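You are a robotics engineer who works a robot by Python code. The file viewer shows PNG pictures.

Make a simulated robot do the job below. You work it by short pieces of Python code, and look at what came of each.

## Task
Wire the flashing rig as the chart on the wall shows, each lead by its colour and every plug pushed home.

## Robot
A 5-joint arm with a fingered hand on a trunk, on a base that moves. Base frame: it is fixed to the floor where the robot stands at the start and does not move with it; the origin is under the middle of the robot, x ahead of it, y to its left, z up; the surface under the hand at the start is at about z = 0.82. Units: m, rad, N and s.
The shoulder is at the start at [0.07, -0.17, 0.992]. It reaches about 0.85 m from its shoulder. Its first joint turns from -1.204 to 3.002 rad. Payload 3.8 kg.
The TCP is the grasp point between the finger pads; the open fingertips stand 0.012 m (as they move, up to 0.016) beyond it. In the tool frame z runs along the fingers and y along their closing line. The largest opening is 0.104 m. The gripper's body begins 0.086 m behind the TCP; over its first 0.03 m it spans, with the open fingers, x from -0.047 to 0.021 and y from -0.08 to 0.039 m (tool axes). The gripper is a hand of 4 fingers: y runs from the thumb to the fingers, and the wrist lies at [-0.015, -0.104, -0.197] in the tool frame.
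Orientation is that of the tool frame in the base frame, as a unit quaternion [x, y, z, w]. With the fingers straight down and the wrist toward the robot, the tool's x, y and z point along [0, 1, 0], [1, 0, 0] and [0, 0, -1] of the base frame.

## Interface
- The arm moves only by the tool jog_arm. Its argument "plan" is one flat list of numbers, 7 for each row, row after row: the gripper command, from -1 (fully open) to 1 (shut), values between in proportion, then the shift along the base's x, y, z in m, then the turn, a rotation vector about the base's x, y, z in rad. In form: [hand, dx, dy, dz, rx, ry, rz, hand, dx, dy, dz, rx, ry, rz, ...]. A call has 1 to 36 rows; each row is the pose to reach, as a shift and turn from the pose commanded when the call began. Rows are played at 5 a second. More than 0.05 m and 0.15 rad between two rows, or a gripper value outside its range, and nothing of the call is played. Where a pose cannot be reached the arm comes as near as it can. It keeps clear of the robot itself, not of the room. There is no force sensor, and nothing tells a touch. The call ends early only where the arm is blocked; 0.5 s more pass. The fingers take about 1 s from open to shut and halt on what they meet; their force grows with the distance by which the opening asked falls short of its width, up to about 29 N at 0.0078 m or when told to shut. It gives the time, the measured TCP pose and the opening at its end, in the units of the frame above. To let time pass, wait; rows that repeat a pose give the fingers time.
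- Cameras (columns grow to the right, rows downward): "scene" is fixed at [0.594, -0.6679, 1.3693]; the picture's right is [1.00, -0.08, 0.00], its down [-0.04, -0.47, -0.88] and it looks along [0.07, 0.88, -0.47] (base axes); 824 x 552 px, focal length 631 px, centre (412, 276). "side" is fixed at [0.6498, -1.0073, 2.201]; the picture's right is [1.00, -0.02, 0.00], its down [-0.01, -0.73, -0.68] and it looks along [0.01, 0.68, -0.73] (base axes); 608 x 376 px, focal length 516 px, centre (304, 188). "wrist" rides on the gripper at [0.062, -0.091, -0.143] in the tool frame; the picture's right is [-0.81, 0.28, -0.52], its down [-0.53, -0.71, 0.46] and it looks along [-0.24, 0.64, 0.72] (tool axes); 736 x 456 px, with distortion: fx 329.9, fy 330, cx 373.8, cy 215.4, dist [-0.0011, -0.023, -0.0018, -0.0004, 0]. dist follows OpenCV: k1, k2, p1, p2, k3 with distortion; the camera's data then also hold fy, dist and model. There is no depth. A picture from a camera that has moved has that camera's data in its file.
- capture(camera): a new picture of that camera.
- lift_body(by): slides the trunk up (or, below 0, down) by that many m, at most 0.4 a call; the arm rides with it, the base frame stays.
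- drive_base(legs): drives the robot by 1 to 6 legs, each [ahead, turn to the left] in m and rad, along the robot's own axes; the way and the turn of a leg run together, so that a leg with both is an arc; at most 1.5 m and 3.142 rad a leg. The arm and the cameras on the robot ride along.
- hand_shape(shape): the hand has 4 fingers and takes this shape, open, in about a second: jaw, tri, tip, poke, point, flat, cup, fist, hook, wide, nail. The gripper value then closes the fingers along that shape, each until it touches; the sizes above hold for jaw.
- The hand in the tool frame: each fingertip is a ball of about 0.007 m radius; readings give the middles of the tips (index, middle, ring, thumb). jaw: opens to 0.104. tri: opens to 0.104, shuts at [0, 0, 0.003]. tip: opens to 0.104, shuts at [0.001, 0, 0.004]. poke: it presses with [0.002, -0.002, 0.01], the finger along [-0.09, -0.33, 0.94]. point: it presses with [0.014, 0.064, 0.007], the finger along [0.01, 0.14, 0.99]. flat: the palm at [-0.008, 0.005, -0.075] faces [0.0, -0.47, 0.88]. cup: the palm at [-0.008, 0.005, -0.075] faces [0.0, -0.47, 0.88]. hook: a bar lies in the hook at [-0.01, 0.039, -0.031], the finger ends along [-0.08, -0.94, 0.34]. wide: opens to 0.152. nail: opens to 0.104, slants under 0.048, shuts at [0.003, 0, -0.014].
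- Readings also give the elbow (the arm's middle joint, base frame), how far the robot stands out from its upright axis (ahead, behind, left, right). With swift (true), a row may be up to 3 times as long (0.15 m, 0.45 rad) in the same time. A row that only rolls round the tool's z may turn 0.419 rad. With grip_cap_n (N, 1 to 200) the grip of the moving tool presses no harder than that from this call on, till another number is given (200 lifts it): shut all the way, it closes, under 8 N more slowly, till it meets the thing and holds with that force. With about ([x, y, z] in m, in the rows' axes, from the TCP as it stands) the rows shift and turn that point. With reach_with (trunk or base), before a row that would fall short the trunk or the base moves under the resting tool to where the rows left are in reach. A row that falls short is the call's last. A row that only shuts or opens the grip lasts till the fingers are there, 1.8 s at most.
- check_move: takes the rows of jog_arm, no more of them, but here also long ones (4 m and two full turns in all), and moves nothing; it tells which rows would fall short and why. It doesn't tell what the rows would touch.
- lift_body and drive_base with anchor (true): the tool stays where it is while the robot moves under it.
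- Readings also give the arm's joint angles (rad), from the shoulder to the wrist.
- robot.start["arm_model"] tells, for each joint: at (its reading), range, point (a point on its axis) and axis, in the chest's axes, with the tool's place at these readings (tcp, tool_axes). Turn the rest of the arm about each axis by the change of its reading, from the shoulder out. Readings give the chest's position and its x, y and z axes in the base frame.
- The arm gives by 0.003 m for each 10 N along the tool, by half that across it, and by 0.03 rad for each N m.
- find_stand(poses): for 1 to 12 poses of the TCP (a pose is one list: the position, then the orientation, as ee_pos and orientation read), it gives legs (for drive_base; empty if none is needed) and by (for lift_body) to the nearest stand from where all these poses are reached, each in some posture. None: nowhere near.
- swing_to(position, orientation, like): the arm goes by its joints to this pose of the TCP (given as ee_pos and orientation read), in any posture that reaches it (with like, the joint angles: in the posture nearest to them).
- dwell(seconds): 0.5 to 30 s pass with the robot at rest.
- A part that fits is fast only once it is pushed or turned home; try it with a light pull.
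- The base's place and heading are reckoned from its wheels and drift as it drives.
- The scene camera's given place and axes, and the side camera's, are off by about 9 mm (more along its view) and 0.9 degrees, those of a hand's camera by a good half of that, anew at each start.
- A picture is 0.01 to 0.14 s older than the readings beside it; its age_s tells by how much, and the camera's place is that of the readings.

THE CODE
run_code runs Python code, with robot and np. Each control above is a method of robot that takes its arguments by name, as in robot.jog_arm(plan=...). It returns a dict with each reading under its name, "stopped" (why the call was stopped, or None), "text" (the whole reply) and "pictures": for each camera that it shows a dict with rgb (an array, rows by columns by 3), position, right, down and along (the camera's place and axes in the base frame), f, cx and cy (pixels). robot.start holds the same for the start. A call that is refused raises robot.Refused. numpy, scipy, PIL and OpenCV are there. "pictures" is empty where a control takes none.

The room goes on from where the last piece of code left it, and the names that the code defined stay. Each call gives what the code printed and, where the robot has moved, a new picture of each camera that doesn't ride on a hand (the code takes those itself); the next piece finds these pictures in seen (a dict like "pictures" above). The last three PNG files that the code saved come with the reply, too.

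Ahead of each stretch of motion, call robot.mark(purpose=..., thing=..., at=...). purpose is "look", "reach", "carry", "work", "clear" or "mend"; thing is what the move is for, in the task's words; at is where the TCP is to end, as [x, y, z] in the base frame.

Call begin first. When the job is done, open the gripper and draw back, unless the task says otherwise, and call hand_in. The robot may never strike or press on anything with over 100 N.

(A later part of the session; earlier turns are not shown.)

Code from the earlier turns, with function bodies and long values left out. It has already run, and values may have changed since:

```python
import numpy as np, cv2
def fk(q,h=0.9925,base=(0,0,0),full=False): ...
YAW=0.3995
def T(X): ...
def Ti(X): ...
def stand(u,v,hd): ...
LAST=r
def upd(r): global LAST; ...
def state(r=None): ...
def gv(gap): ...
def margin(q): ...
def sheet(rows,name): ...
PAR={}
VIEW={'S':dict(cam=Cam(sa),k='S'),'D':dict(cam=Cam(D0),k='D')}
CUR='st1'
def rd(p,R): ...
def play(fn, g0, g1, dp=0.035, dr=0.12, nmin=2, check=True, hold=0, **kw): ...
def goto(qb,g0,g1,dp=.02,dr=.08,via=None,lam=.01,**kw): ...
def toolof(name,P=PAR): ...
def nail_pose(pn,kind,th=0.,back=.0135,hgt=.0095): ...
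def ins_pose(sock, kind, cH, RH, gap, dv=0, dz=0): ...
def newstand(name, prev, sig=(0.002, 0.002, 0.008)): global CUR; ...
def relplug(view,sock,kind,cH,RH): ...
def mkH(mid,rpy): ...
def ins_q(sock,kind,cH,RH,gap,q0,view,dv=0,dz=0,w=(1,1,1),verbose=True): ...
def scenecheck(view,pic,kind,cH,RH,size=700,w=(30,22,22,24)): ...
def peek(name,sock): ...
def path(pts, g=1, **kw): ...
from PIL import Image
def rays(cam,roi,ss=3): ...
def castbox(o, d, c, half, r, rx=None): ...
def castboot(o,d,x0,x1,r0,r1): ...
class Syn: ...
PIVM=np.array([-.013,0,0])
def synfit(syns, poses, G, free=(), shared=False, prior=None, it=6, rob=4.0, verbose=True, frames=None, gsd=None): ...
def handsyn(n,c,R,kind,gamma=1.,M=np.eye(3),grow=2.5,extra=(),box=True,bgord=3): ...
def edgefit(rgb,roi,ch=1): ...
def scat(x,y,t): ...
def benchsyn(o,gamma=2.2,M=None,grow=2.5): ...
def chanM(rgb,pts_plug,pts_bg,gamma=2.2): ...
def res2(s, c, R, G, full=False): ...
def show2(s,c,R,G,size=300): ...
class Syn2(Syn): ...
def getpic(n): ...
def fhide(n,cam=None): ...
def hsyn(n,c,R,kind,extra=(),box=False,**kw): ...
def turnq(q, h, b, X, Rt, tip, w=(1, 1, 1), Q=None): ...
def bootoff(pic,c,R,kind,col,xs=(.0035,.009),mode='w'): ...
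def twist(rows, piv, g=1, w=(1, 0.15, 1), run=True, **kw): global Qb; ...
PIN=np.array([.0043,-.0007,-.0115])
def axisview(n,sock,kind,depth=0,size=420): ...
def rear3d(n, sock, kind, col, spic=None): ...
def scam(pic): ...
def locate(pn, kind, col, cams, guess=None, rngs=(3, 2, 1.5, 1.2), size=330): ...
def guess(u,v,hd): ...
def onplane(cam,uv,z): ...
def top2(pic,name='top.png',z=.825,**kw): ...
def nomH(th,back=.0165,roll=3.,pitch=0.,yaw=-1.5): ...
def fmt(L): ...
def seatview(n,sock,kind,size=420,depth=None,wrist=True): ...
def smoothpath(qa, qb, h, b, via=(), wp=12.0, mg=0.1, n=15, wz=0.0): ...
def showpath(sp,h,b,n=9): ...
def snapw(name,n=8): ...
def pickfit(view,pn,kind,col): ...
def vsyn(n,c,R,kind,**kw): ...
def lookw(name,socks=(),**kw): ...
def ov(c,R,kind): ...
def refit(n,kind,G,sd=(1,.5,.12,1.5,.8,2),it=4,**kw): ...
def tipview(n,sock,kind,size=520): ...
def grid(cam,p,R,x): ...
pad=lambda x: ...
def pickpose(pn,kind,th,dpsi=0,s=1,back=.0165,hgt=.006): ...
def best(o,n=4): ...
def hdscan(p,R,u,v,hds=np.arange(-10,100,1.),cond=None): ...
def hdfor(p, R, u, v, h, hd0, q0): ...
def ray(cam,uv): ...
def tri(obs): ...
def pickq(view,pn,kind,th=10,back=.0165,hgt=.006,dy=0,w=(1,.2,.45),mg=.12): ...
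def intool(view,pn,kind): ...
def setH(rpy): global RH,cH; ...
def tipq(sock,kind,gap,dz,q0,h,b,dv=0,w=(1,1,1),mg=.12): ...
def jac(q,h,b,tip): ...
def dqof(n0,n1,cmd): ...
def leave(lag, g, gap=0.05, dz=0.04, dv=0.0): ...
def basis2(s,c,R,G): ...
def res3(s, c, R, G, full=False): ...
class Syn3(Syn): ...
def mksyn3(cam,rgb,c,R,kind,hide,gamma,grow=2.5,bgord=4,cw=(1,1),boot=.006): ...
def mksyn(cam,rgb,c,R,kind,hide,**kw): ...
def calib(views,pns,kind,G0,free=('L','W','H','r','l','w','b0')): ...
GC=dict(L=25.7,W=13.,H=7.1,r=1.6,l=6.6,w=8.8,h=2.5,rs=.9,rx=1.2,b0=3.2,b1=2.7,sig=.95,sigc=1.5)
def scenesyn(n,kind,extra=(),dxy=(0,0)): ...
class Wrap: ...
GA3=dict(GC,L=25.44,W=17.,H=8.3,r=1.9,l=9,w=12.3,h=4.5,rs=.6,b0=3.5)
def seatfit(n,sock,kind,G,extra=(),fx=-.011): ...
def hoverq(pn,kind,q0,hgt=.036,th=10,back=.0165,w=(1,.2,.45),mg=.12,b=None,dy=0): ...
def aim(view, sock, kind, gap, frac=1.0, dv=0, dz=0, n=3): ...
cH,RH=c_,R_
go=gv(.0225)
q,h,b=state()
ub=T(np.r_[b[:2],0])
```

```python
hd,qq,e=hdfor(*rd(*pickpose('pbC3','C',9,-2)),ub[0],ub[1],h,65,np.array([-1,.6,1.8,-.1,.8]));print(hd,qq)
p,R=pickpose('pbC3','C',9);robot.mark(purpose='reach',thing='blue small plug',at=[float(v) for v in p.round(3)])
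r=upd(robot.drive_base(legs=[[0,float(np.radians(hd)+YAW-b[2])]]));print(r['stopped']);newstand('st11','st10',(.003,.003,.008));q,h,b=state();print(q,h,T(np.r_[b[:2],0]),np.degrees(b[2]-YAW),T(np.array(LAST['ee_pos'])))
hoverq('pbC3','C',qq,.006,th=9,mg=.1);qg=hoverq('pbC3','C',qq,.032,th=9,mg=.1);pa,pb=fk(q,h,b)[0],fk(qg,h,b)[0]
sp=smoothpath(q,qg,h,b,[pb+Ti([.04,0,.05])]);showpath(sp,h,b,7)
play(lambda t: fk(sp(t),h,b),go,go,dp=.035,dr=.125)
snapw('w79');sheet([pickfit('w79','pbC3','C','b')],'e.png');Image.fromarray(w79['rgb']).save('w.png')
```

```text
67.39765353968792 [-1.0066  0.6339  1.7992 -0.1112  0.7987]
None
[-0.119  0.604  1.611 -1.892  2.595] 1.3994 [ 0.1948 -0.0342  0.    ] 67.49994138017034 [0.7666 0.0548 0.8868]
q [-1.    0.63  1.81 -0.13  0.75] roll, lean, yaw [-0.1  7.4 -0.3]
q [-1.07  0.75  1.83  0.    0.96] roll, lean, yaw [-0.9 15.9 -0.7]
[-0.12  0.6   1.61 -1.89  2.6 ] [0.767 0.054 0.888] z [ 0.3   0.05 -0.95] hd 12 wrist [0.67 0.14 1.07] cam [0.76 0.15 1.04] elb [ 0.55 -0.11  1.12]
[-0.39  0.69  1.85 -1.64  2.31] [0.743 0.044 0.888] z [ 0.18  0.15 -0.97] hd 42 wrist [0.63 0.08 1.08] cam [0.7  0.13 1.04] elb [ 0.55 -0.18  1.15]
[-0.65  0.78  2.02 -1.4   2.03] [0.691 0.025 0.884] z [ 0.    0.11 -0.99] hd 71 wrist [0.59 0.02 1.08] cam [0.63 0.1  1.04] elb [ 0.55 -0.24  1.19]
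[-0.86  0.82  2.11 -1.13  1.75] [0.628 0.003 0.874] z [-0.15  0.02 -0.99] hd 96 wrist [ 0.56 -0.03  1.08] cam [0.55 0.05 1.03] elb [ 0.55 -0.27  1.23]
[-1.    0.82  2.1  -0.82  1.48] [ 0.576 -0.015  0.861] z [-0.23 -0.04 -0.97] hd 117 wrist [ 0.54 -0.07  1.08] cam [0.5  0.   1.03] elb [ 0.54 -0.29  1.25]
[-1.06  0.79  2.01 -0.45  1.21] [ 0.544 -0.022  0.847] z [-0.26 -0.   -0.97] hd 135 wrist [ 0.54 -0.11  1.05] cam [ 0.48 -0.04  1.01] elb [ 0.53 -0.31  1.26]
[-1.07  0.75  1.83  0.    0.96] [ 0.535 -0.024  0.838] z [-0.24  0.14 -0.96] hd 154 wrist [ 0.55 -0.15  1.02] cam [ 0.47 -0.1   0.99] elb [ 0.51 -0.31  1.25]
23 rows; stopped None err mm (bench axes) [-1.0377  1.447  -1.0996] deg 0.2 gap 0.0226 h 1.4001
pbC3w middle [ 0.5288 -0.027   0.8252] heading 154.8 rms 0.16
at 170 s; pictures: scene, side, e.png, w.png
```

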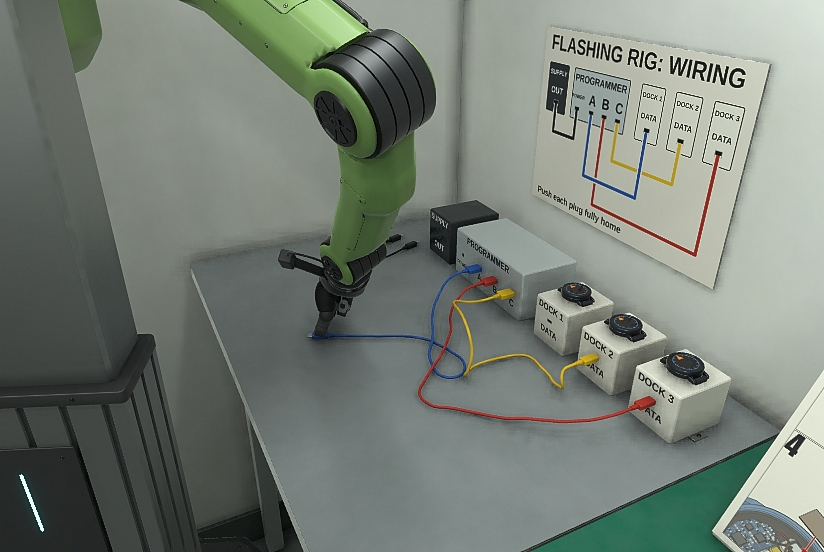

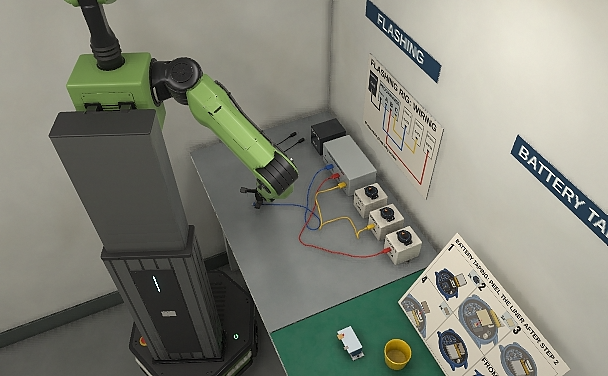

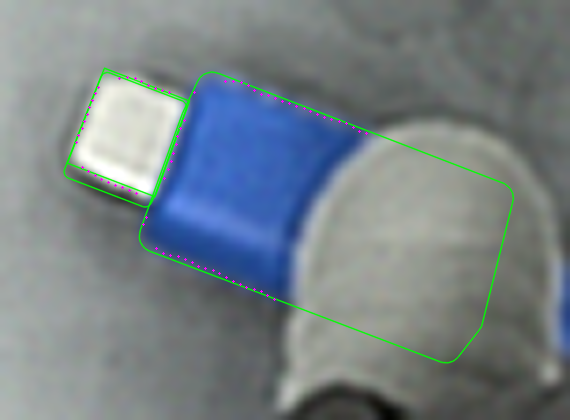

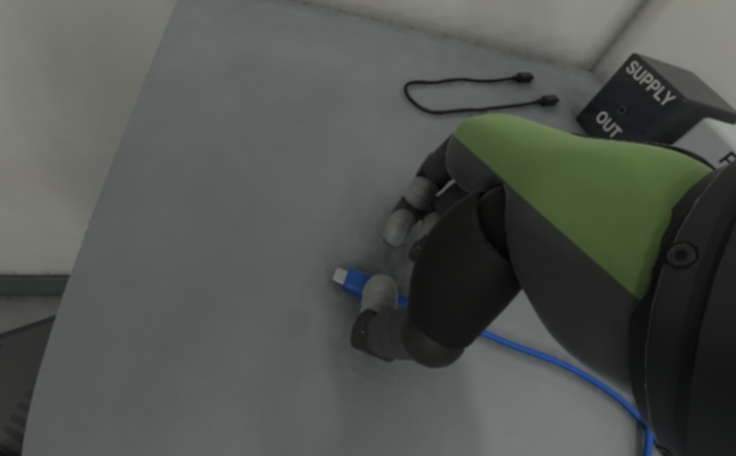

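```python
import inspect
qg=pickq('w79','pbC3w','C',th=9,back=.017,mg=.1)
q,h,b=state();print(q.round(2),fk(q,h,b)[0].round(4),fk(qg,h,b)[0].round(4))
robot.mark(purpose='reach',thing='blue small plug',at=[float(x) for x in fk(qg,h,b)[0]])
r=goto(qg,go,go,dp=.009)
snapw('w80'); pickfit('w80','pbC3w','C','b'); print(PAR['pbC3ww']); c_,R_=intool('w80','pbC3ww','C')
```

```text
q [-1.01  0.63  1.81 -0.12  0.75] roll, lean, yaw [-0.1  7.3 -0.3] tcp z 0.8132
[-1.07  0.74  1.83  0.    0.95] [0.5013 0.1864 0.8386] [0.5048 0.1832 0.8132]
5 rows; stopped None err mm (bench axes) [-0.0432  2.1174 -0.5311] deg 0.17 gap 0.0227 h 1.4001
pbC3ww middle [ 0.5295 -0.0267  0.8252] heading 155.5 rms 0.21
[0.4852 0.1818 3.1143]
plug in tool: mid [  5.97  -1.31 -11.13] rpy [0.2 7.5 1. ]
at 172 s; pictures: scene, side
```

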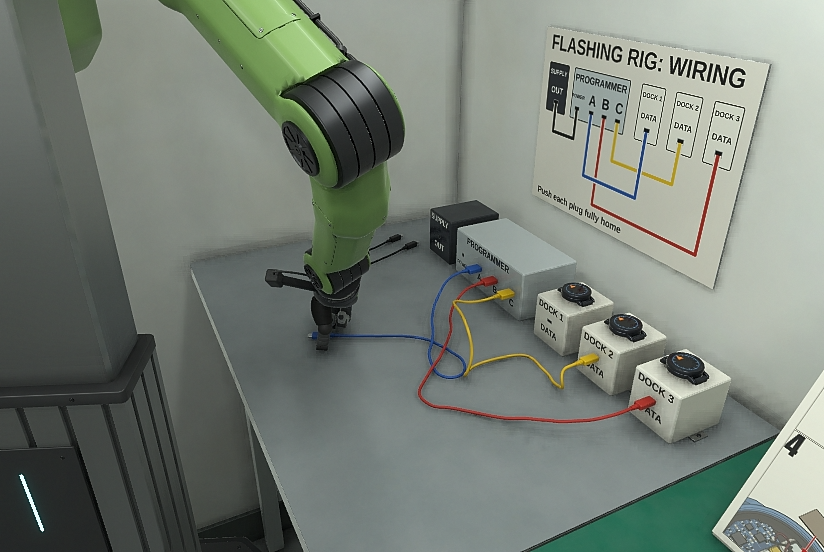

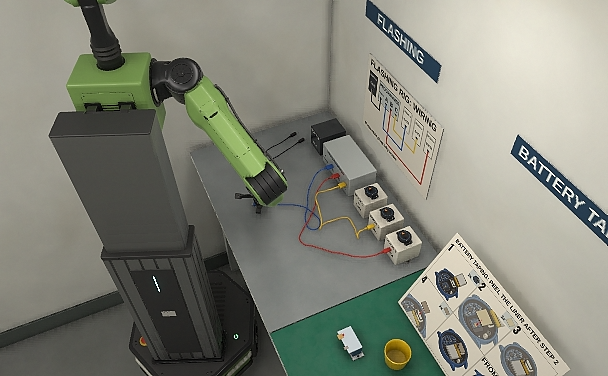

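```python
print(LAST['ee_pos'],LAST['fingertips'],LAST['finger_gap'])
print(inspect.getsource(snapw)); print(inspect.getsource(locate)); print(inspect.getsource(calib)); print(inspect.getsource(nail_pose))
from PIL import Image
im=VIEW['w80']['rgb'] if 'rgb' in VIEW['w80'] else None
print(VIEW['w80'].keys())
Image.fromarray(np.uint8(np.clip(im,0,255))).resize((1472,912),Image.LANCZOS).save('a.png')
```

```text
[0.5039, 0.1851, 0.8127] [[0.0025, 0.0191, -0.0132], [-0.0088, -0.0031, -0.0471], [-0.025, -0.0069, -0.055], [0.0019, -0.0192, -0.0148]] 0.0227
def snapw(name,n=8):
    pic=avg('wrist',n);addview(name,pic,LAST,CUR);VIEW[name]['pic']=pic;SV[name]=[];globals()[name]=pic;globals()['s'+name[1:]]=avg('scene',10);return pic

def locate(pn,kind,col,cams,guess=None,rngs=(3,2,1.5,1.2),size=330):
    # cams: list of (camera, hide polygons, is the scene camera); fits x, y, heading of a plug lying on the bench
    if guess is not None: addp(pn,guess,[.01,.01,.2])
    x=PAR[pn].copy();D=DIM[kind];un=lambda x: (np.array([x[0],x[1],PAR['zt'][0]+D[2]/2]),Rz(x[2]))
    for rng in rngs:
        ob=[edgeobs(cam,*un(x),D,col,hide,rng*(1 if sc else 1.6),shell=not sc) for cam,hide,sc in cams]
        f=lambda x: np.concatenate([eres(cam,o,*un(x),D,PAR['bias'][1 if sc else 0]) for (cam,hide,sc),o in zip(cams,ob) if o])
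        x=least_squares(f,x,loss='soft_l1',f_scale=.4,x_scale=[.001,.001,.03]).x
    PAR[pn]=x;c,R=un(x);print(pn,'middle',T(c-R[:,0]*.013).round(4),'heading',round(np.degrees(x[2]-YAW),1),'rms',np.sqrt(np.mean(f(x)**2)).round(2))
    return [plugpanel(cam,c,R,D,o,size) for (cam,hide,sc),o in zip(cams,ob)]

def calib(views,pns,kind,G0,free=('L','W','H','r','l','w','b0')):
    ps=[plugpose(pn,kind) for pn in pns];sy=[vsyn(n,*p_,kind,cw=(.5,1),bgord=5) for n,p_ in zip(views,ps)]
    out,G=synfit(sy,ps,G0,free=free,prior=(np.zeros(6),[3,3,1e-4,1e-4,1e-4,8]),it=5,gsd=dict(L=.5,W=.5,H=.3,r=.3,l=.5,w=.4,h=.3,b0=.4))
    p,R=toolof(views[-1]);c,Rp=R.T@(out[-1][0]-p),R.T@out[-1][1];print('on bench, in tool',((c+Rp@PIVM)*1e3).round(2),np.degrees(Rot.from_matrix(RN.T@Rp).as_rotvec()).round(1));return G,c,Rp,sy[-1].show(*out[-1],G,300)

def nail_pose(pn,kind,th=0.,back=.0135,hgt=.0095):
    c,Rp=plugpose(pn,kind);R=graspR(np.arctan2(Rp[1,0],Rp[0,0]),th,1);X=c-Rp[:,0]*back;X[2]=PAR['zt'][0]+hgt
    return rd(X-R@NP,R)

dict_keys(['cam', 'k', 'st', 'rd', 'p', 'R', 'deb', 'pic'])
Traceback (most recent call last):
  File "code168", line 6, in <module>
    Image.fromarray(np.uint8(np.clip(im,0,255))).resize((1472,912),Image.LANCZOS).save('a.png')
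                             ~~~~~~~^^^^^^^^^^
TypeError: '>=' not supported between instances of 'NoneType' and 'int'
at 172 s; pictures: none, as the robot has not moved
```

```python
im=w80['rgb']
Image.fromarray(np.uint8(np.clip(im,0,255))).resize((1472,912),Image.LANCZOS).save('a.png')
```

```text
at 172 s; pictures: a.png
```

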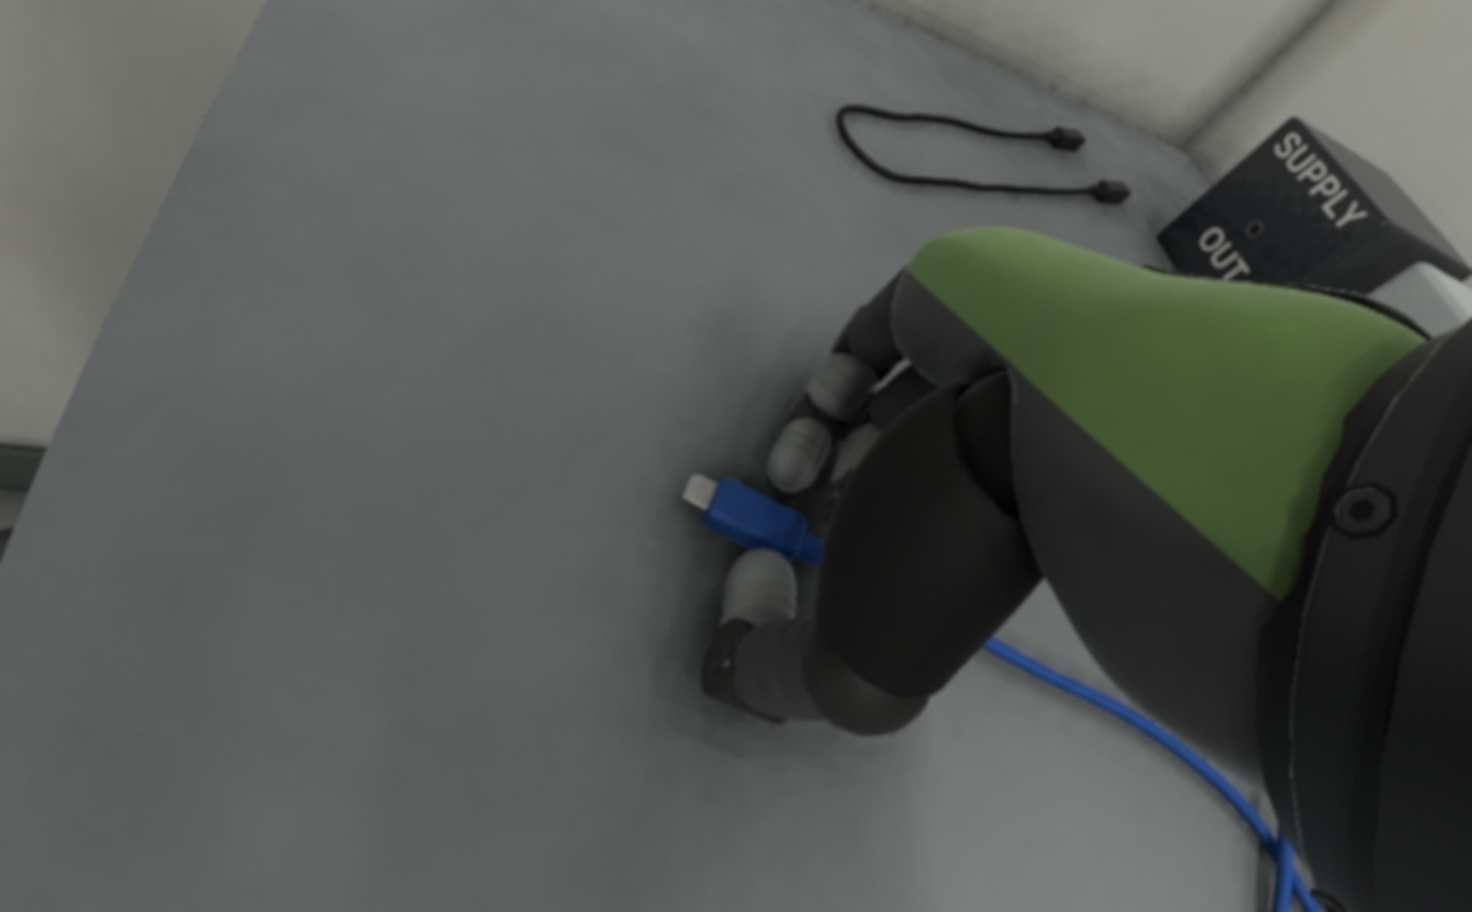

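```python
r=upd(robot.jog_arm(plan=[1,0,0,0,0,0,0],grip_cap_n=5));print(r['stopped'],r['finger_gap'],r['fingertips'],r['ee_pos'])
KIND,COL='C','b';cH,RH=c_,R_
snapw('w81')
twist([(0,0,6,0,0,0),(0,0,13,0,0,0),(0,0,21,0,0,0)],PIN,w=(1,1,1),run=False)
twist([(0,0,6,0,0,0),(0,0,13,0,0,0),(0,0,21,0,0,0)],PIN,w=(1,.15,1),run=False)
Image.fromarray(np.uint8(np.clip(w81['rgb'][180:380,250:520],0,255))).resize((1080,800),Image.LANCZOS).save('a.png')
```

```text
None 0.0103 [[0.0026, 0.0108, -0.0133], [-0.0077, -0.004, -0.0491], [-0.0243, -0.0071, -0.0566], [0.0013, -0.0136, -0.0154]] [0.5042, 0.1849, 0.8125]
last row: turn [-1.2  2.1  1.3] q [-1.07  0.73  1.89 -0.16  0.84] margin 0.08
last row: turn [-0.   3.6  0.1] q [-1.07  0.73  1.88 -0.13  0.88] margin 0.08
at 173 s; pictures: scene, side, a.png
```

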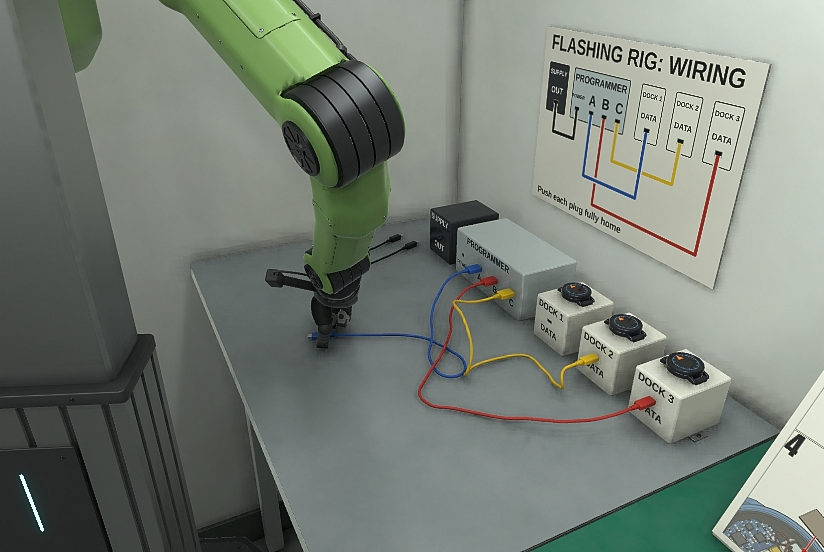

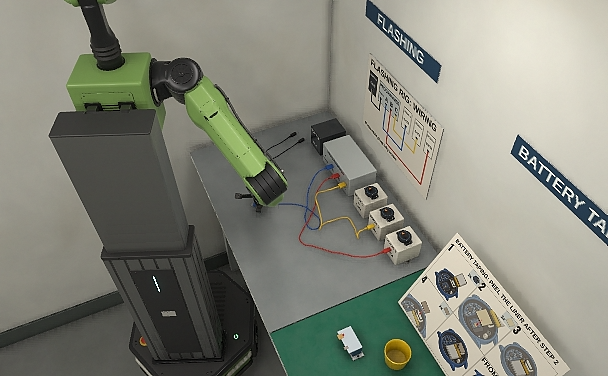

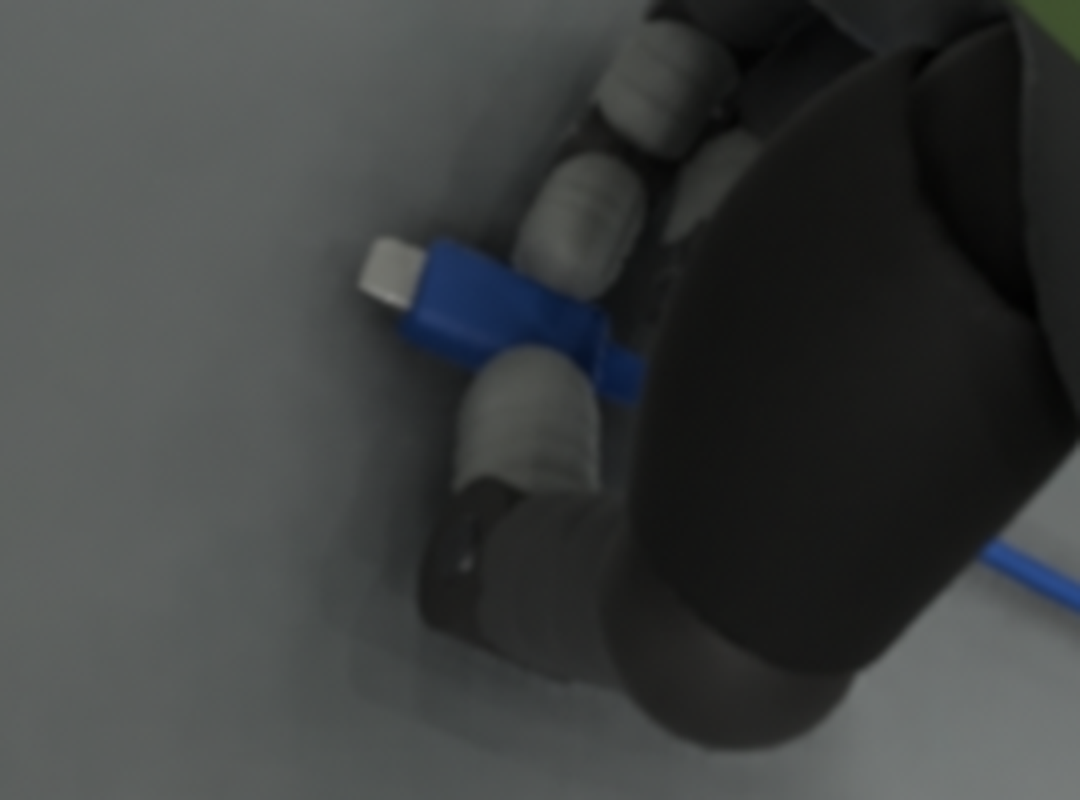

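```python
p0=np.array(LAST['ee_pos'])
robot.mark(purpose='carry',thing='blue small plug',at=[float(x) for x in p0+[0,0,.021]])
twist([(0,0,6,0,0,0),(0,0,13,0,0,0),(0,0,21,0,0,0)],PIN,w=(1,1,1),grip_cap_n=22)
snapw('w82')
GH,cb,Rb,im1=calib(['w79','w80'],['pbC3w','pbC3ww'],'C',GC)
sy=hsyn('w82',cb,Rb,'C',cw=(.5,1),bgord=3)
out,_=synfit([sy],[(cb,Rb)],GH,it=7)
cH,RH=out[0]
im2=sy.show(cH,RH,GH,300)
print(type(im1),type(im2)); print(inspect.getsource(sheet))
```

```text
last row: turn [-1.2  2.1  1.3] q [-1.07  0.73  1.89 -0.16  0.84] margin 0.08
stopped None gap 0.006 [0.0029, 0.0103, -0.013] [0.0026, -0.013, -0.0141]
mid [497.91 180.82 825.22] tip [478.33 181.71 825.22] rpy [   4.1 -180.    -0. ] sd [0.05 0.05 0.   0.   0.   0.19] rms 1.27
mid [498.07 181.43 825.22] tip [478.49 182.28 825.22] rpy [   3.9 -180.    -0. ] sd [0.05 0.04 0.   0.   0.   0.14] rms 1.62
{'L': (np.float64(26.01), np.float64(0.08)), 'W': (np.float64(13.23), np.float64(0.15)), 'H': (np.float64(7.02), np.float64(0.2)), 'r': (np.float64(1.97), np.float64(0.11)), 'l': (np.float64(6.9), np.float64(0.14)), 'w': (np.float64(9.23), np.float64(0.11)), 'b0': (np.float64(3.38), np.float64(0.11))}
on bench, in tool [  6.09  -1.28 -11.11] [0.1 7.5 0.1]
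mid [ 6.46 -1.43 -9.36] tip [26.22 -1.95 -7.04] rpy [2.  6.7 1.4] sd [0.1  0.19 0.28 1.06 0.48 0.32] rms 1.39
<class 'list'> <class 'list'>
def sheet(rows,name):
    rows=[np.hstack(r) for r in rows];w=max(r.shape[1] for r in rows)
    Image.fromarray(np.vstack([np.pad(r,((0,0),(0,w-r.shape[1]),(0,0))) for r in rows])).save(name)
at 175 s; pictures: scene, side
```

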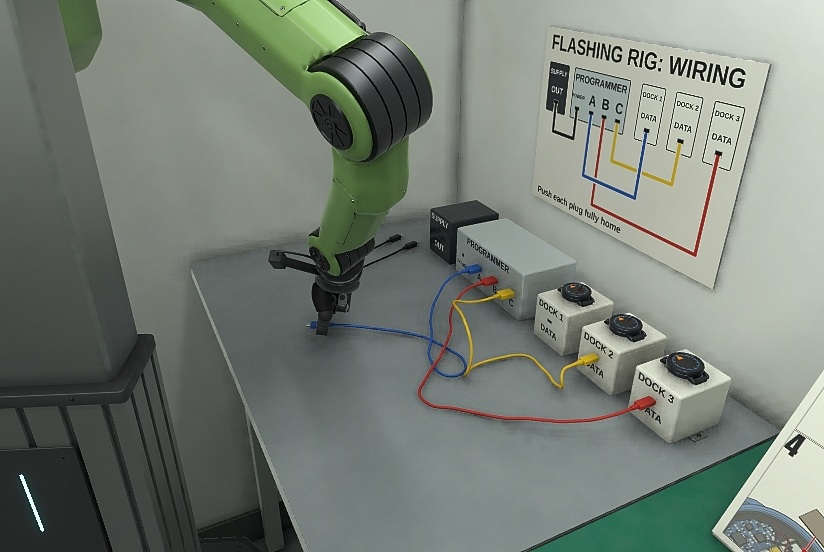

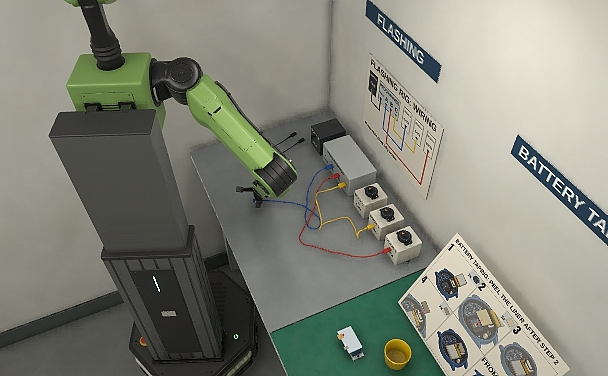

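```python
sheet([im1,im2],'a.png')
q,h,b=state();print(q,h,b,PAR[CUR])
```

```text
[-1.065  0.73   1.892 -0.166  0.843] 1.4001 [0.1924 0.0453 1.5768] [-0.0012 -0.0022  0.0013]
at 175 s; pictures: a.png
```

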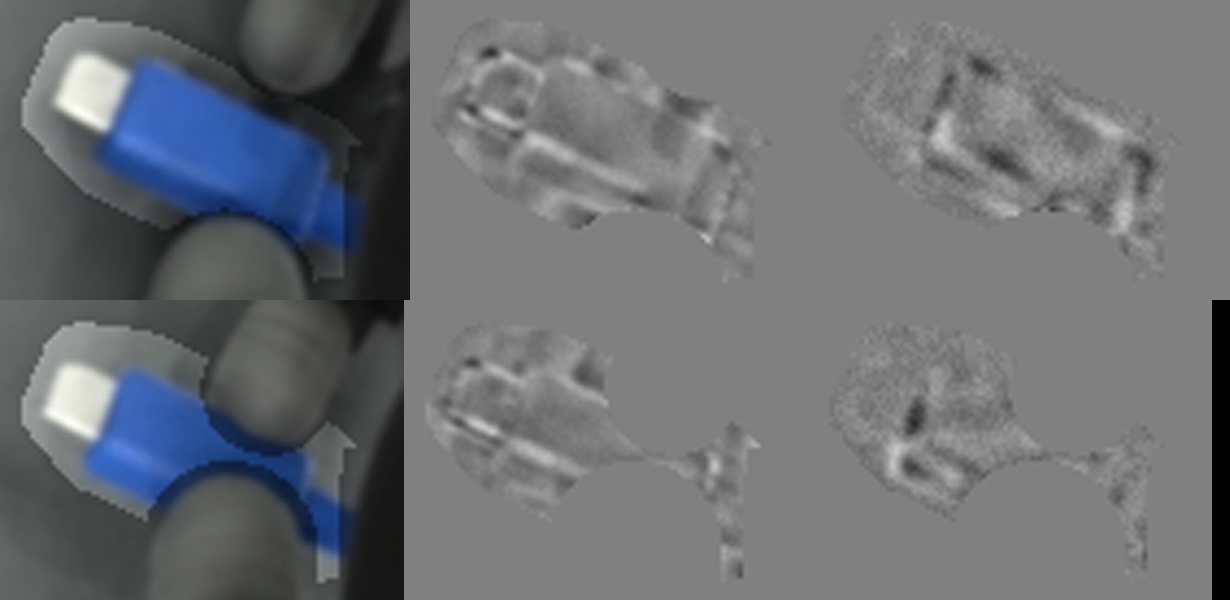

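```python
ub=T(np.r_[b[:2],0]);print(ub)
hd,qi,e=hdfor(*rd(*ins_pose('d1','C',cH,RH,-.001)),ub[0],ub[1],h,46,[.0,.65,1.23,-1.63,2.29]);print(hd,qi.round(2),e,margin(qi))
top2(s82,'top.png')
```

```text
[ 0.1949 -0.0331  0.    ]
42.6269626280431 [ 0.1   0.61  1.2  -1.66  2.2 ] 3.3306690738754696e-14 0.34519516325489863
at 175 s; pictures: top.png
```

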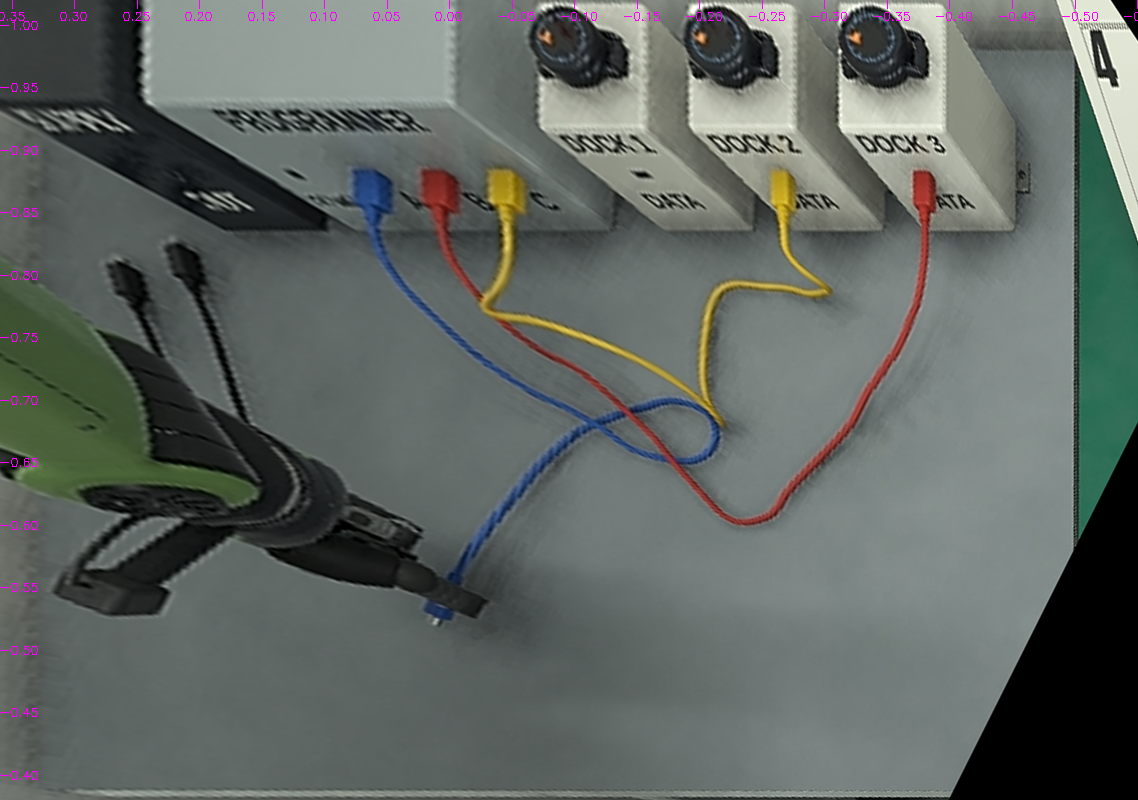

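```python
mid=(cH+RH@PIVM)*1e3
for rpy in ([2,6.7,1.4],[4,6.7,1.4],[2,8,1.4],[2,6.7,-1.5],[3.5,7.5,0]):
    c1,R1=mkH(mid,rpy);hd_,q_,e=hdfor(*rd(*ins_pose('d1','C',c1,R1,-.001)),ub[0],ub[1],h,46,[.0,.65,1.23,-1.63,2.29]);print(rpy,round(hd_,1),q_.round(2))
hd=43.5
b2=stand(ub[0],ub[1],np.radians(hd))
qt=tipq('d1','C',.05,.03,qi,h,b2)
print(T(fk(q,h,b2)[0]),T(fk(qt,h,b2)[0]))
sp=smoothpath(q,qt,h,b2,via=[Ti([.53,-.14,.92]),Ti([.68,-.15,.92])]);showpath(sp,h,b2,11)
```

```text
[2, 6.7, 1.4] 42.6 [ 0.1   0.61  1.2  -1.66  2.2 ]
[4, 6.7, 1.4] 44.3 [ 0.08  0.63  1.19 -1.67  2.23]
[2, 8, 1.4] 42.9 [ 0.08  0.62  1.22 -1.65  2.23]
[2, 6.7, -1.5] 42.8 [ 0.07  0.62  1.23 -1.64  2.18]
[3.5, 7.5, 0] 44.2 [ 0.06  0.63  1.22 -1.66  2.23]
gap 0.05 q [-0.1   0.64  1.53 -1.86  2.32] turn [-4.2 -1.5  0.3]
[ 0.5101 -0.1658  0.8346] [ 0.7636 -0.206   0.885 ]
[-1.06  0.73  1.89 -0.17  0.84] [ 0.51  -0.166  0.835] z [-0.13  0.09 -0.99] hd 131 wrist [ 0.47 -0.26  1.03] cam [ 0.42 -0.19  0.99] elb [ 0.37 -0.41  1.25]
[-1.06  0.78  2.04 -0.47  0.97] [ 0.517 -0.16   0.853] z [-0.17 -0.   -0.99] hd 124 wrist [ 0.47 -0.23  1.06] cam [ 0.43 -0.16  1.01] elb [ 0.38 -0.42  1.26]
[-1.03  0.82  2.15 -0.71  1.11] [ 0.533 -0.155  0.871] z [-0.19 -0.05 -0.98] hd 116 wrist [ 0.48 -0.2   1.08] cam [ 0.45 -0.13  1.03] elb [ 0.4  -0.41  1.26]
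[-0.97  0.85  2.2  -0.92  1.25] [ 0.558 -0.152  0.886] z [-0.18 -0.07 -0.98] hd 107 wrist [ 0.5  -0.18  1.1 ] cam [ 0.48 -0.11  1.04] elb [ 0.42 -0.41  1.25]
[-0.89  0.86  2.21 -1.09  1.4 ] [ 0.591 -0.152  0.896] z [-0.14 -0.06 -0.99] hd 95 wrist [ 0.52 -0.16  1.11] cam [ 0.52 -0.09  1.05] elb [ 0.43 -0.4   1.24]
[-0.79  0.86  2.17 -1.23  1.55] [ 0.63  -0.157  0.902] z [-0.09 -0.04 -0.99] hd 82 wrist [ 0.54 -0.15  1.11] cam [ 0.56 -0.08  1.05] elb [ 0.44 -0.39  1.22]
[-0.67  0.83  2.09 -1.36  1.7 ] [ 0.671 -0.166  0.903] z [-0.03 -0.02 -1.  ] hd 67 wrist [ 0.57 -0.13  1.1 ] cam [ 0.61 -0.07  1.05] elb [ 0.45 -0.37  1.2 ]
[-0.53  0.79  1.98 -1.49  1.85] [ 0.708 -0.178  0.901] z [ 0.04 -0.01 -1.  ] hd 51 wrist [ 0.61 -0.12  1.09] cam [ 0.67 -0.07  1.04] elb [ 0.46 -0.35  1.18]
[-0.39  0.74  1.84 -1.61  2.01] [ 0.737 -0.191  0.895] z [ 0.1  -0.02 -0.99] hd 34 wrist [ 0.65 -0.11  1.08] cam [ 0.72 -0.08  1.04] elb [ 0.47 -0.32  1.16]
[-0.24  0.69  1.69 -1.73  2.16] [ 0.755 -0.201  0.888] z [ 0.14 -0.05 -0.99] hd 16 wrist [ 0.69 -0.09  1.07] cam [ 0.77 -0.09  1.03] elb [ 0.49 -0.29  1.14]
[-0.1   0.64  1.53 -1.86  2.32] [ 0.764 -0.206  0.885] z [ 0.14 -0.11 -0.98] hd 0 wrist [ 0.72 -0.08  1.07] cam [ 0.81 -0.1   1.03] elb [ 0.5  -0.25  1.13]
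at 175 s; pictures: none, as the robot has not moved
```

```python
q,h,b=state()
robot.mark(purpose='carry',thing='blue small plug',at=[float(x) for x in fk(qt,h,b2)[0]])
r=upd(robot.drive_base(legs=[[0,float(b2[2]-b[2])]]));print(r['stopped'],r['finger_gap'])
newstand('st12','st11',(.003,.003,.008))
q,h,b=state();print(np.degrees(b[2]-YAW),T(np.r_[b[:2],0]))
qt=tipq('d1','C',.05,.03,qi,h,b)
sp=smoothpath(q,qt,h,b,via=[Ti([.53,-.14,.925]),Ti([.68,-.15,.925])])
r=play(lambda t: fk(sp(t),h,b),1,1,.03,.12)
lookw('w83',['d1'],rngs=(8,4,2,1.5))
Image.fromarray(np.uint8(np.clip(w83['rgb'],0,255))).resize((1472,912),Image.LANCZOS).save('a.png')
```

```text
None 0.006
43.68076702738389 [ 0.1951 -0.0329  0.    ]
gap 0.05 q [-0.1   0.64  1.53 -1.86  2.32] turn [-4.4 -1.6  0.3]
23 rows; stopped None err mm (bench axes) [-0.3597  1.2928 -1.3268] deg 0.21 gap 0.006 h 1.4001
w83 drift [-0.1 -2.5  3. ] noise [ 0.  -0.   0.3  0.9  1.7  0.1] edges 249 0.66 {'d1': array([-0.35, -0.08])}
at 181 s; pictures: scene, side, a.png
```

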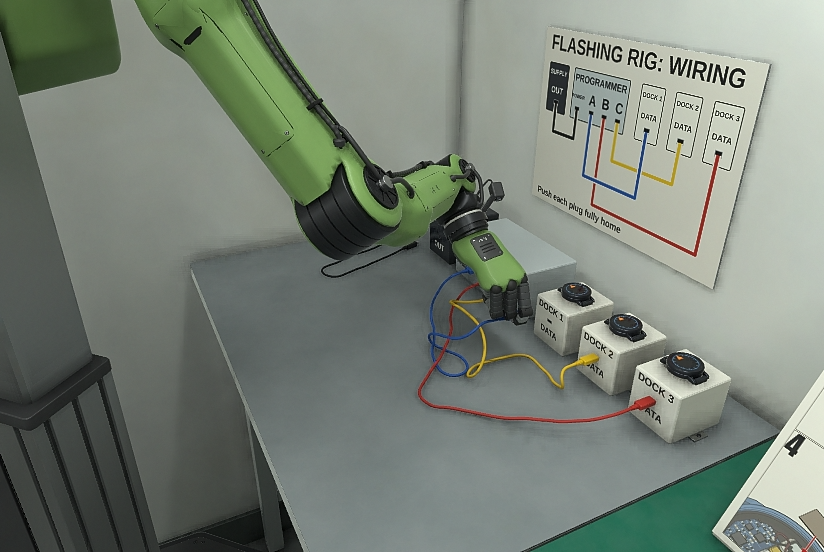

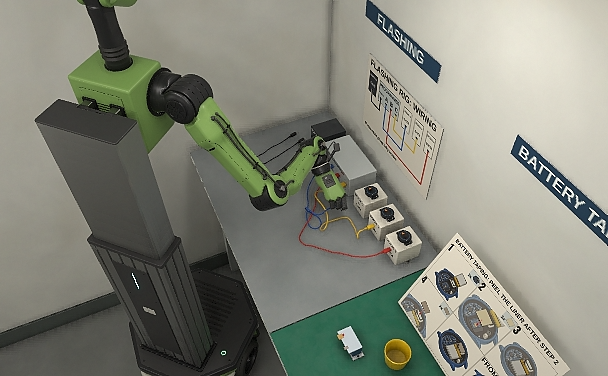

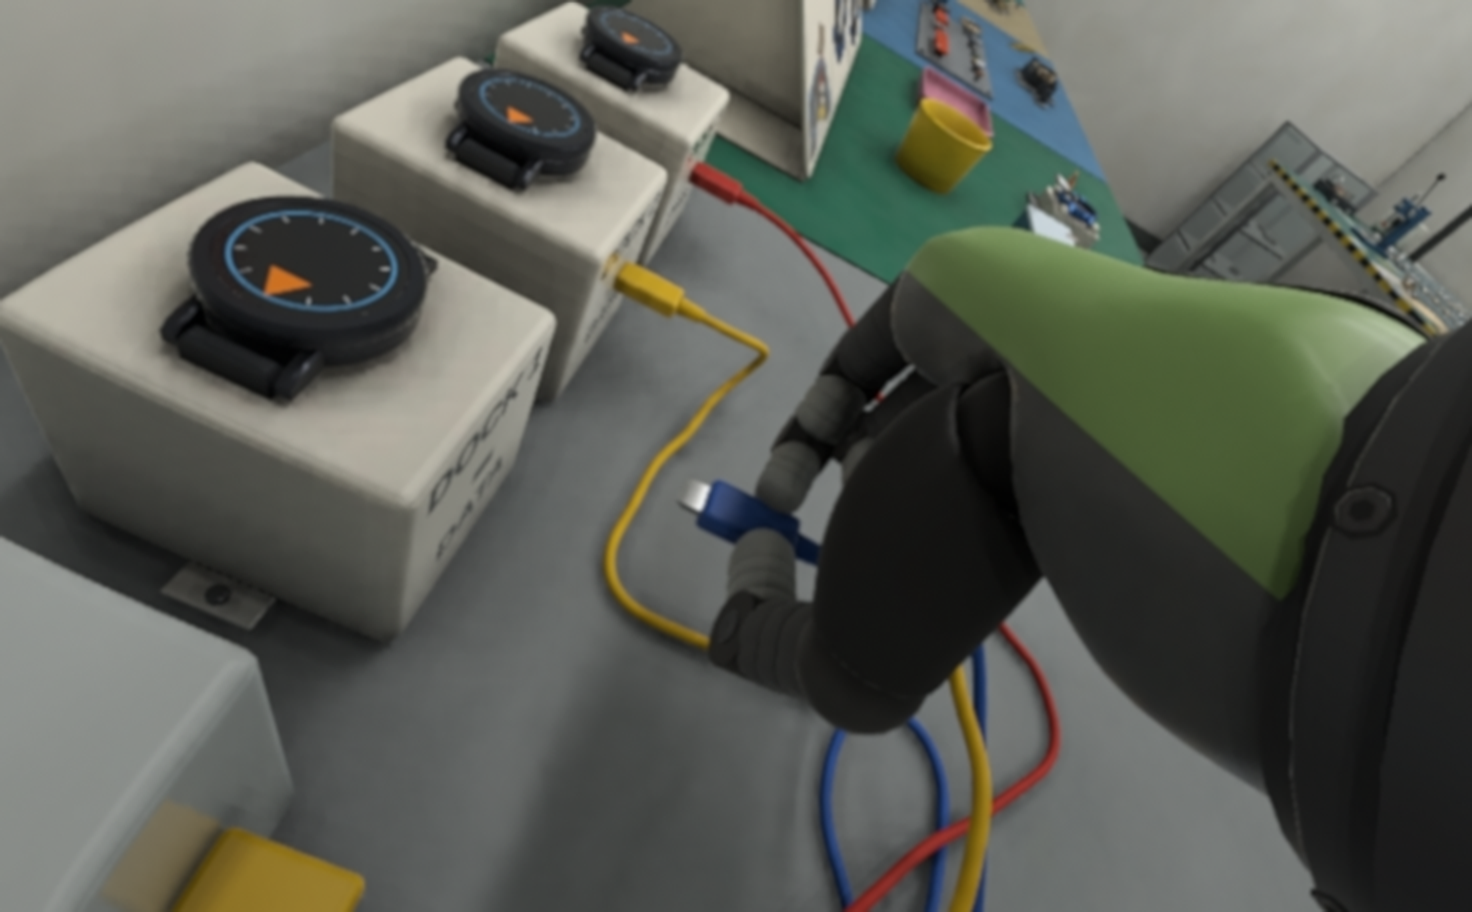

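```python
c1,R1=refit('w83','C',GH,sd=(1,1,1,3,3,3),it=6)
c2,R2=refit('w83','C',GH)
c3,R3=refit('w83','C',GC,sd=(1,1,1,3,3,3),it=6)
sy=hsyn('w83',c1,R1,'C',bgord=4);sheet([sy.show(c1,R1,GH,300)],'a.png')
print(GC,GH)
relplug('w83','d1','C',c1,R1)
```

```text
mid [ 6.36 -0.83 -8.36] tip [26.07 -1.07 -5.63] rpy [4.3 7.9 0.4] sd [0.06 0.12 0.18 0.67 0.34 0.26] rms 1.69
mid [ 6.65 -1.44 -9.23] tip [26.38 -1.76 -6.63] rpy [5.  7.5 0.6] sd [0.04 0.07 0.1  0.52 0.31 0.24] rms 1.7
mid [ 6.33 -0.97 -8.58] tip [25.71 -1.14 -5.65] rpy [5.1 8.6 0.1] sd [0.07 0.13 0.18 0.6  0.35 0.26] rms 1.68
{'L': 25.7, 'W': 13.0, 'H': 7.1, 'r': 1.6, 'l': 6.6, 'w': 8.8, 'h': 2.5, 'rs': 0.9, 'rx': 1.2, 'b0': 3.2, 'b1': 2.7, 'sig': 0.95, 'sigc': 1.5} {'L': np.float64(26.00742806636149), 'W': np.float64(13.22520015660025), 'H': np.float64(7.016596688915754), 'r': np.float64(1.9697197866053426), 'l': np.float64(6.9013656324466535), 'w': np.float64(9.226718117495949), 'h': 2.5, 'rs': 0.9, 'rx': 1.2, 'b0': np.float64(3.3801145598634528), 'b1': 2.7, 'sig': 0.95, 'sigc': 1.5}
w83 tip - socket (u,v,z) mm [-49.22  -0.04  27.68] roll,pitch,yaw [-1.9 -0.6 -0.3]
at 181 s; pictures: a.png
```

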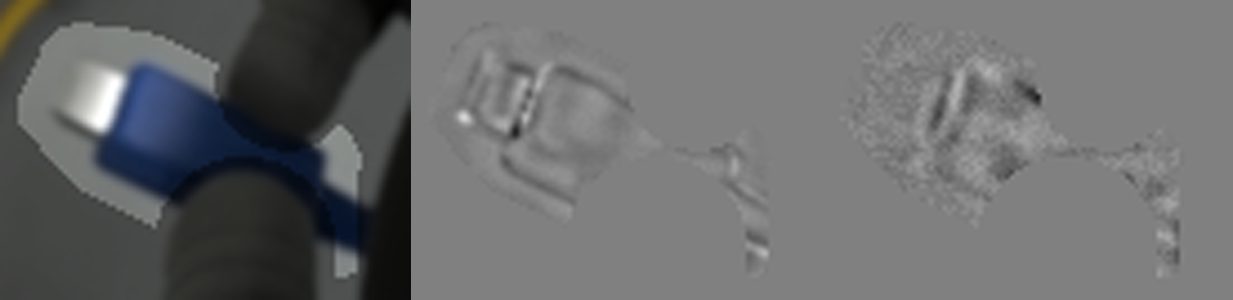

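```python
p,R=toolof('w83')
for c_,R_ in ((c1,R1),(c2,R2)):
    print(bootoff(s83,p+R@c_,R@R_,'C','b')[:2])
sheet([scenecheck('w83',s83,'C',c1,R1,560),scenecheck('w83',s83,'C',c2,R2,560)],'a.png')
print([(k,VIEW[k].get('st'),VIEW[k]['rd']['finger_gap'],VIEW[k]['rd']['fingertips'][0],VIEW[k]['rd']['fingertips'][3]) for k in VIEW if 'rd' in VIEW[k] and VIEW[k]['rd']['finger_gap']<.008])
```

```text
(np.float64(0.68), np.float64(0.94))
(np.float64(0.01), np.float64(0.28))
[('w19', 'st3', 0.0079, [0.0051, 0.0103, -0.0138], [0.0039, -0.0137, -0.0144]), ('w20', 'st3', 0.0079, [0.0051, 0.0103, -0.0138], [0.002, -0.0129, -0.0148]), ('w21', 'st3', 0.0079, [0.0051, 0.0103, -0.0138], [0.0038, -0.0127, -0.0154]), ('w22', 'st3', 0.0079, [0.0051, 0.0103, -0.0138], [0.0032, -0.013, -0.0149]), ('w23', 'st3', 0.0079, [0.0051, 0.0103, -0.0138], [0.0032, -0.013, -0.0149]), ('w24', 'st3', 0.0079, [0.0051, 0.0103, -0.0138], [0.0046, -0.0129, -0.0153]), ('w25', 'st3', 0.0075, [0.0051, 0.0103, -0.0138], [0.0034, -0.012, -0.0151]), ('w26', 'st3', 0.0075, [0.0051, 0.0103, -0.0138], [0.0039, -0.0123, -0.0157]), ('w27', 'st3', 0.0068, [0.0031, 0.0101, -0.0139], [0.0039, -0.0123, -0.0157]), ('w28', 'st3', 0.0069, [0.0031, 0.0101, -0.0139], [0.003, -0.0117, -0.015]), ('w29', 'st3', 0.0069, [0.0031, 0.0101, -0.0139], [0.0014, -0.0123, -0.0152]), ('w61', 'st8', 0.0074, [0.0039, 0.0103, -0.0128], [0.0011, -0.0145, -0.0154]), ('w62', 'st8', 0.0076, [0.0034, 0.0108, -0.0133], [0.0011, -0.0145, -0.0154]), ('w63', 'st8', 0.0075, [0.0034, 0.0108, -0.0133], [0.0011, -0.0145, -0.0154]), ('w64', 'st8', 0.0069, [0.0031, 0.0091, -0.013], [0.0005, -0.0135, -0.0146]), ('w65', 'st8', 0.007, [0.0028, 0.0102, -0.0141], [-0.0002, -0.0125, -0.0168]), ('w66', 'st8', 0.0068, [0.0028, 0.0102, -0.0141], [0.0009, -0.0125,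 -0.0151]), ('w67', 'st8', 0.0069, [0.0028, 0.0102, -0.0141], [0.0026, -0.0124, -0.0155]), ('w82', 'st11', 0.006, [0.0029, 0.0103, -0.013], [0.0026, -0.013, -0.0141]), ('w83', 'st12', 0.006, [0.0029, 0.0103, -0.013], [0.0026, -0.013, -0.0141])]
at 181 s; pictures: a.png
```

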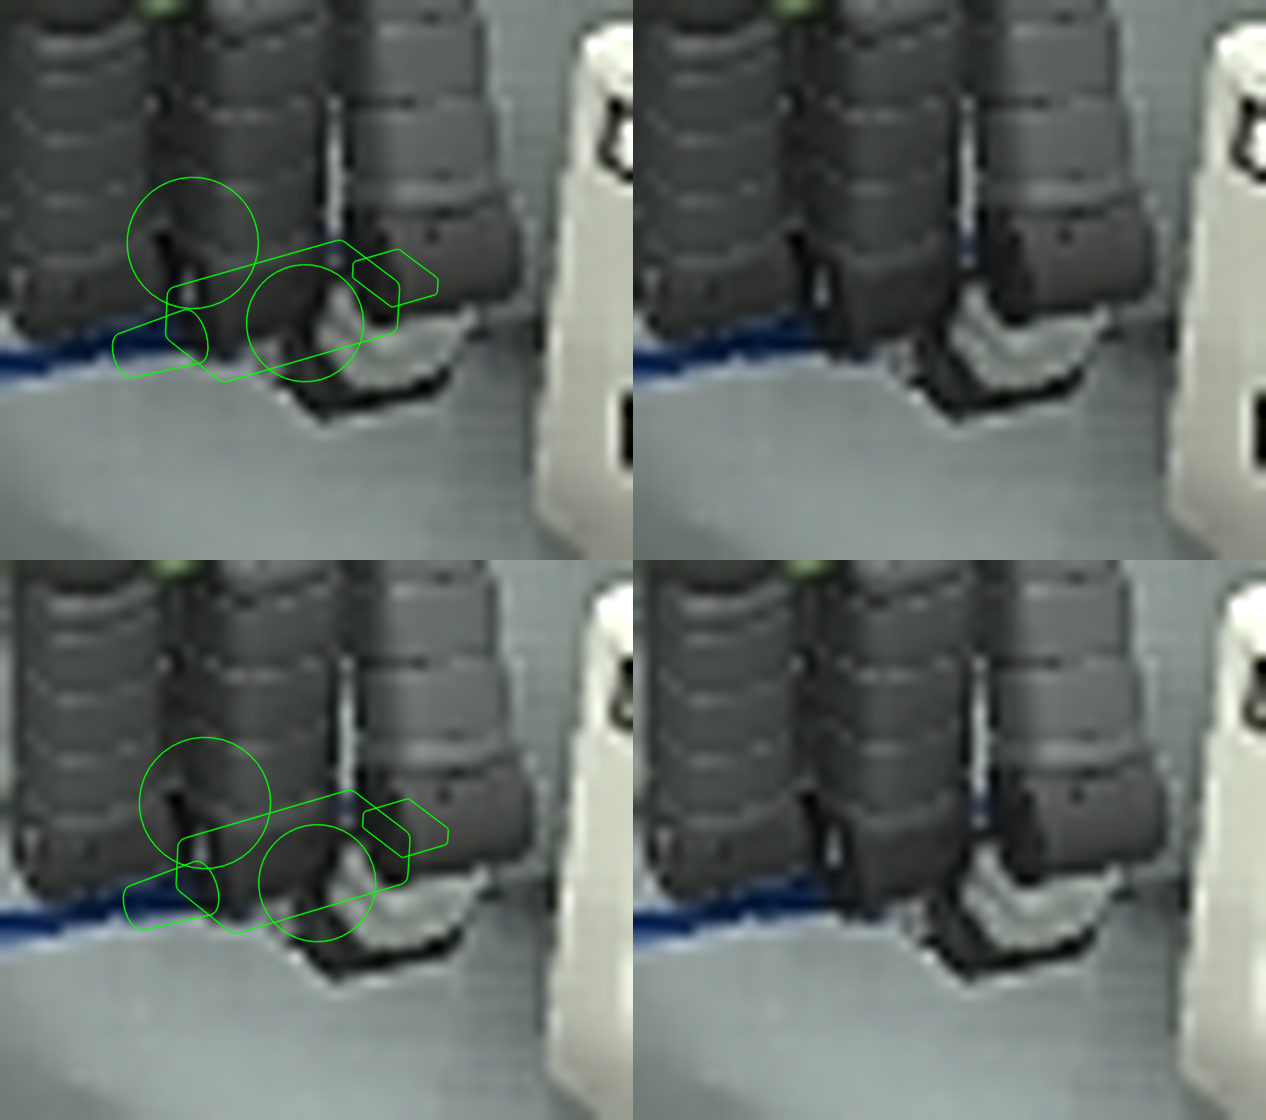

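```python
cH,RH=c2,R2
setH([4.5,7.6,0.6])
qa=ins_q('d1','C',cH,RH,.007,qi,'w83')
q,h,b=state()
robot.mark(purpose='carry',thing='blue small plug',at=[float(x) for x in fk(qa,h,b)[0]])
r=goto(qa,1,1,dp=.013,dr=.06)
lookw('w84',['d1'],stand=False,rngs=(4,2,1.5))
cH,RH=refit('w84','C',GH)
relplug('w84','d1','C',cH,RH)
p,R=toolof('w84');print(bootoff(s84,p+R@cH,R@RH,'C','b')[:2],LAST['fingertips'],LAST['finger_gap'])
sheet([tipview('w84','d1','C')],'a.png')
```

```text
gap 0.007 q [ 0.0388  0.6262  1.2552 -1.6834  2.2416] pos err 0.0 turn left [ 0.96 -0.26  0.18] margin 0.32
6 rows; stopped None err mm (bench axes) [0.1244 1.3332 0.4561] deg 0.23 gap 0.006 h 1.4001
w84 drift [-0.1 -2.5  3. ] noise [-0.  -0.1 -0.7 -1.9  1.3 -1.9] edges 339 0.68 {'d1': array([ 1.53, -6.74])}
mid [ 6.62 -1.43 -9.21] tip [26.35 -1.78 -6.61] rpy [5.3 7.6 0.7] sd [0.06 0.08 0.1  0.63 0.37 0.29] rms 2.03
w84 tip - socket (u,v,z) mm [-7.45 -0.64 -0.18] roll,pitch,yaw [ 1.5  0.3 -0.3]
(np.float64(-0.22), np.float64(-0.14)) [[0.0029, 0.0103, -0.013], [-0.0081, -0.0023, -0.0589], [-0.0249, -0.0041, -0.0666], [0.0026, -0.013, -0.0141]] 0.006
at 184 s; pictures: scene, side, a.png
```

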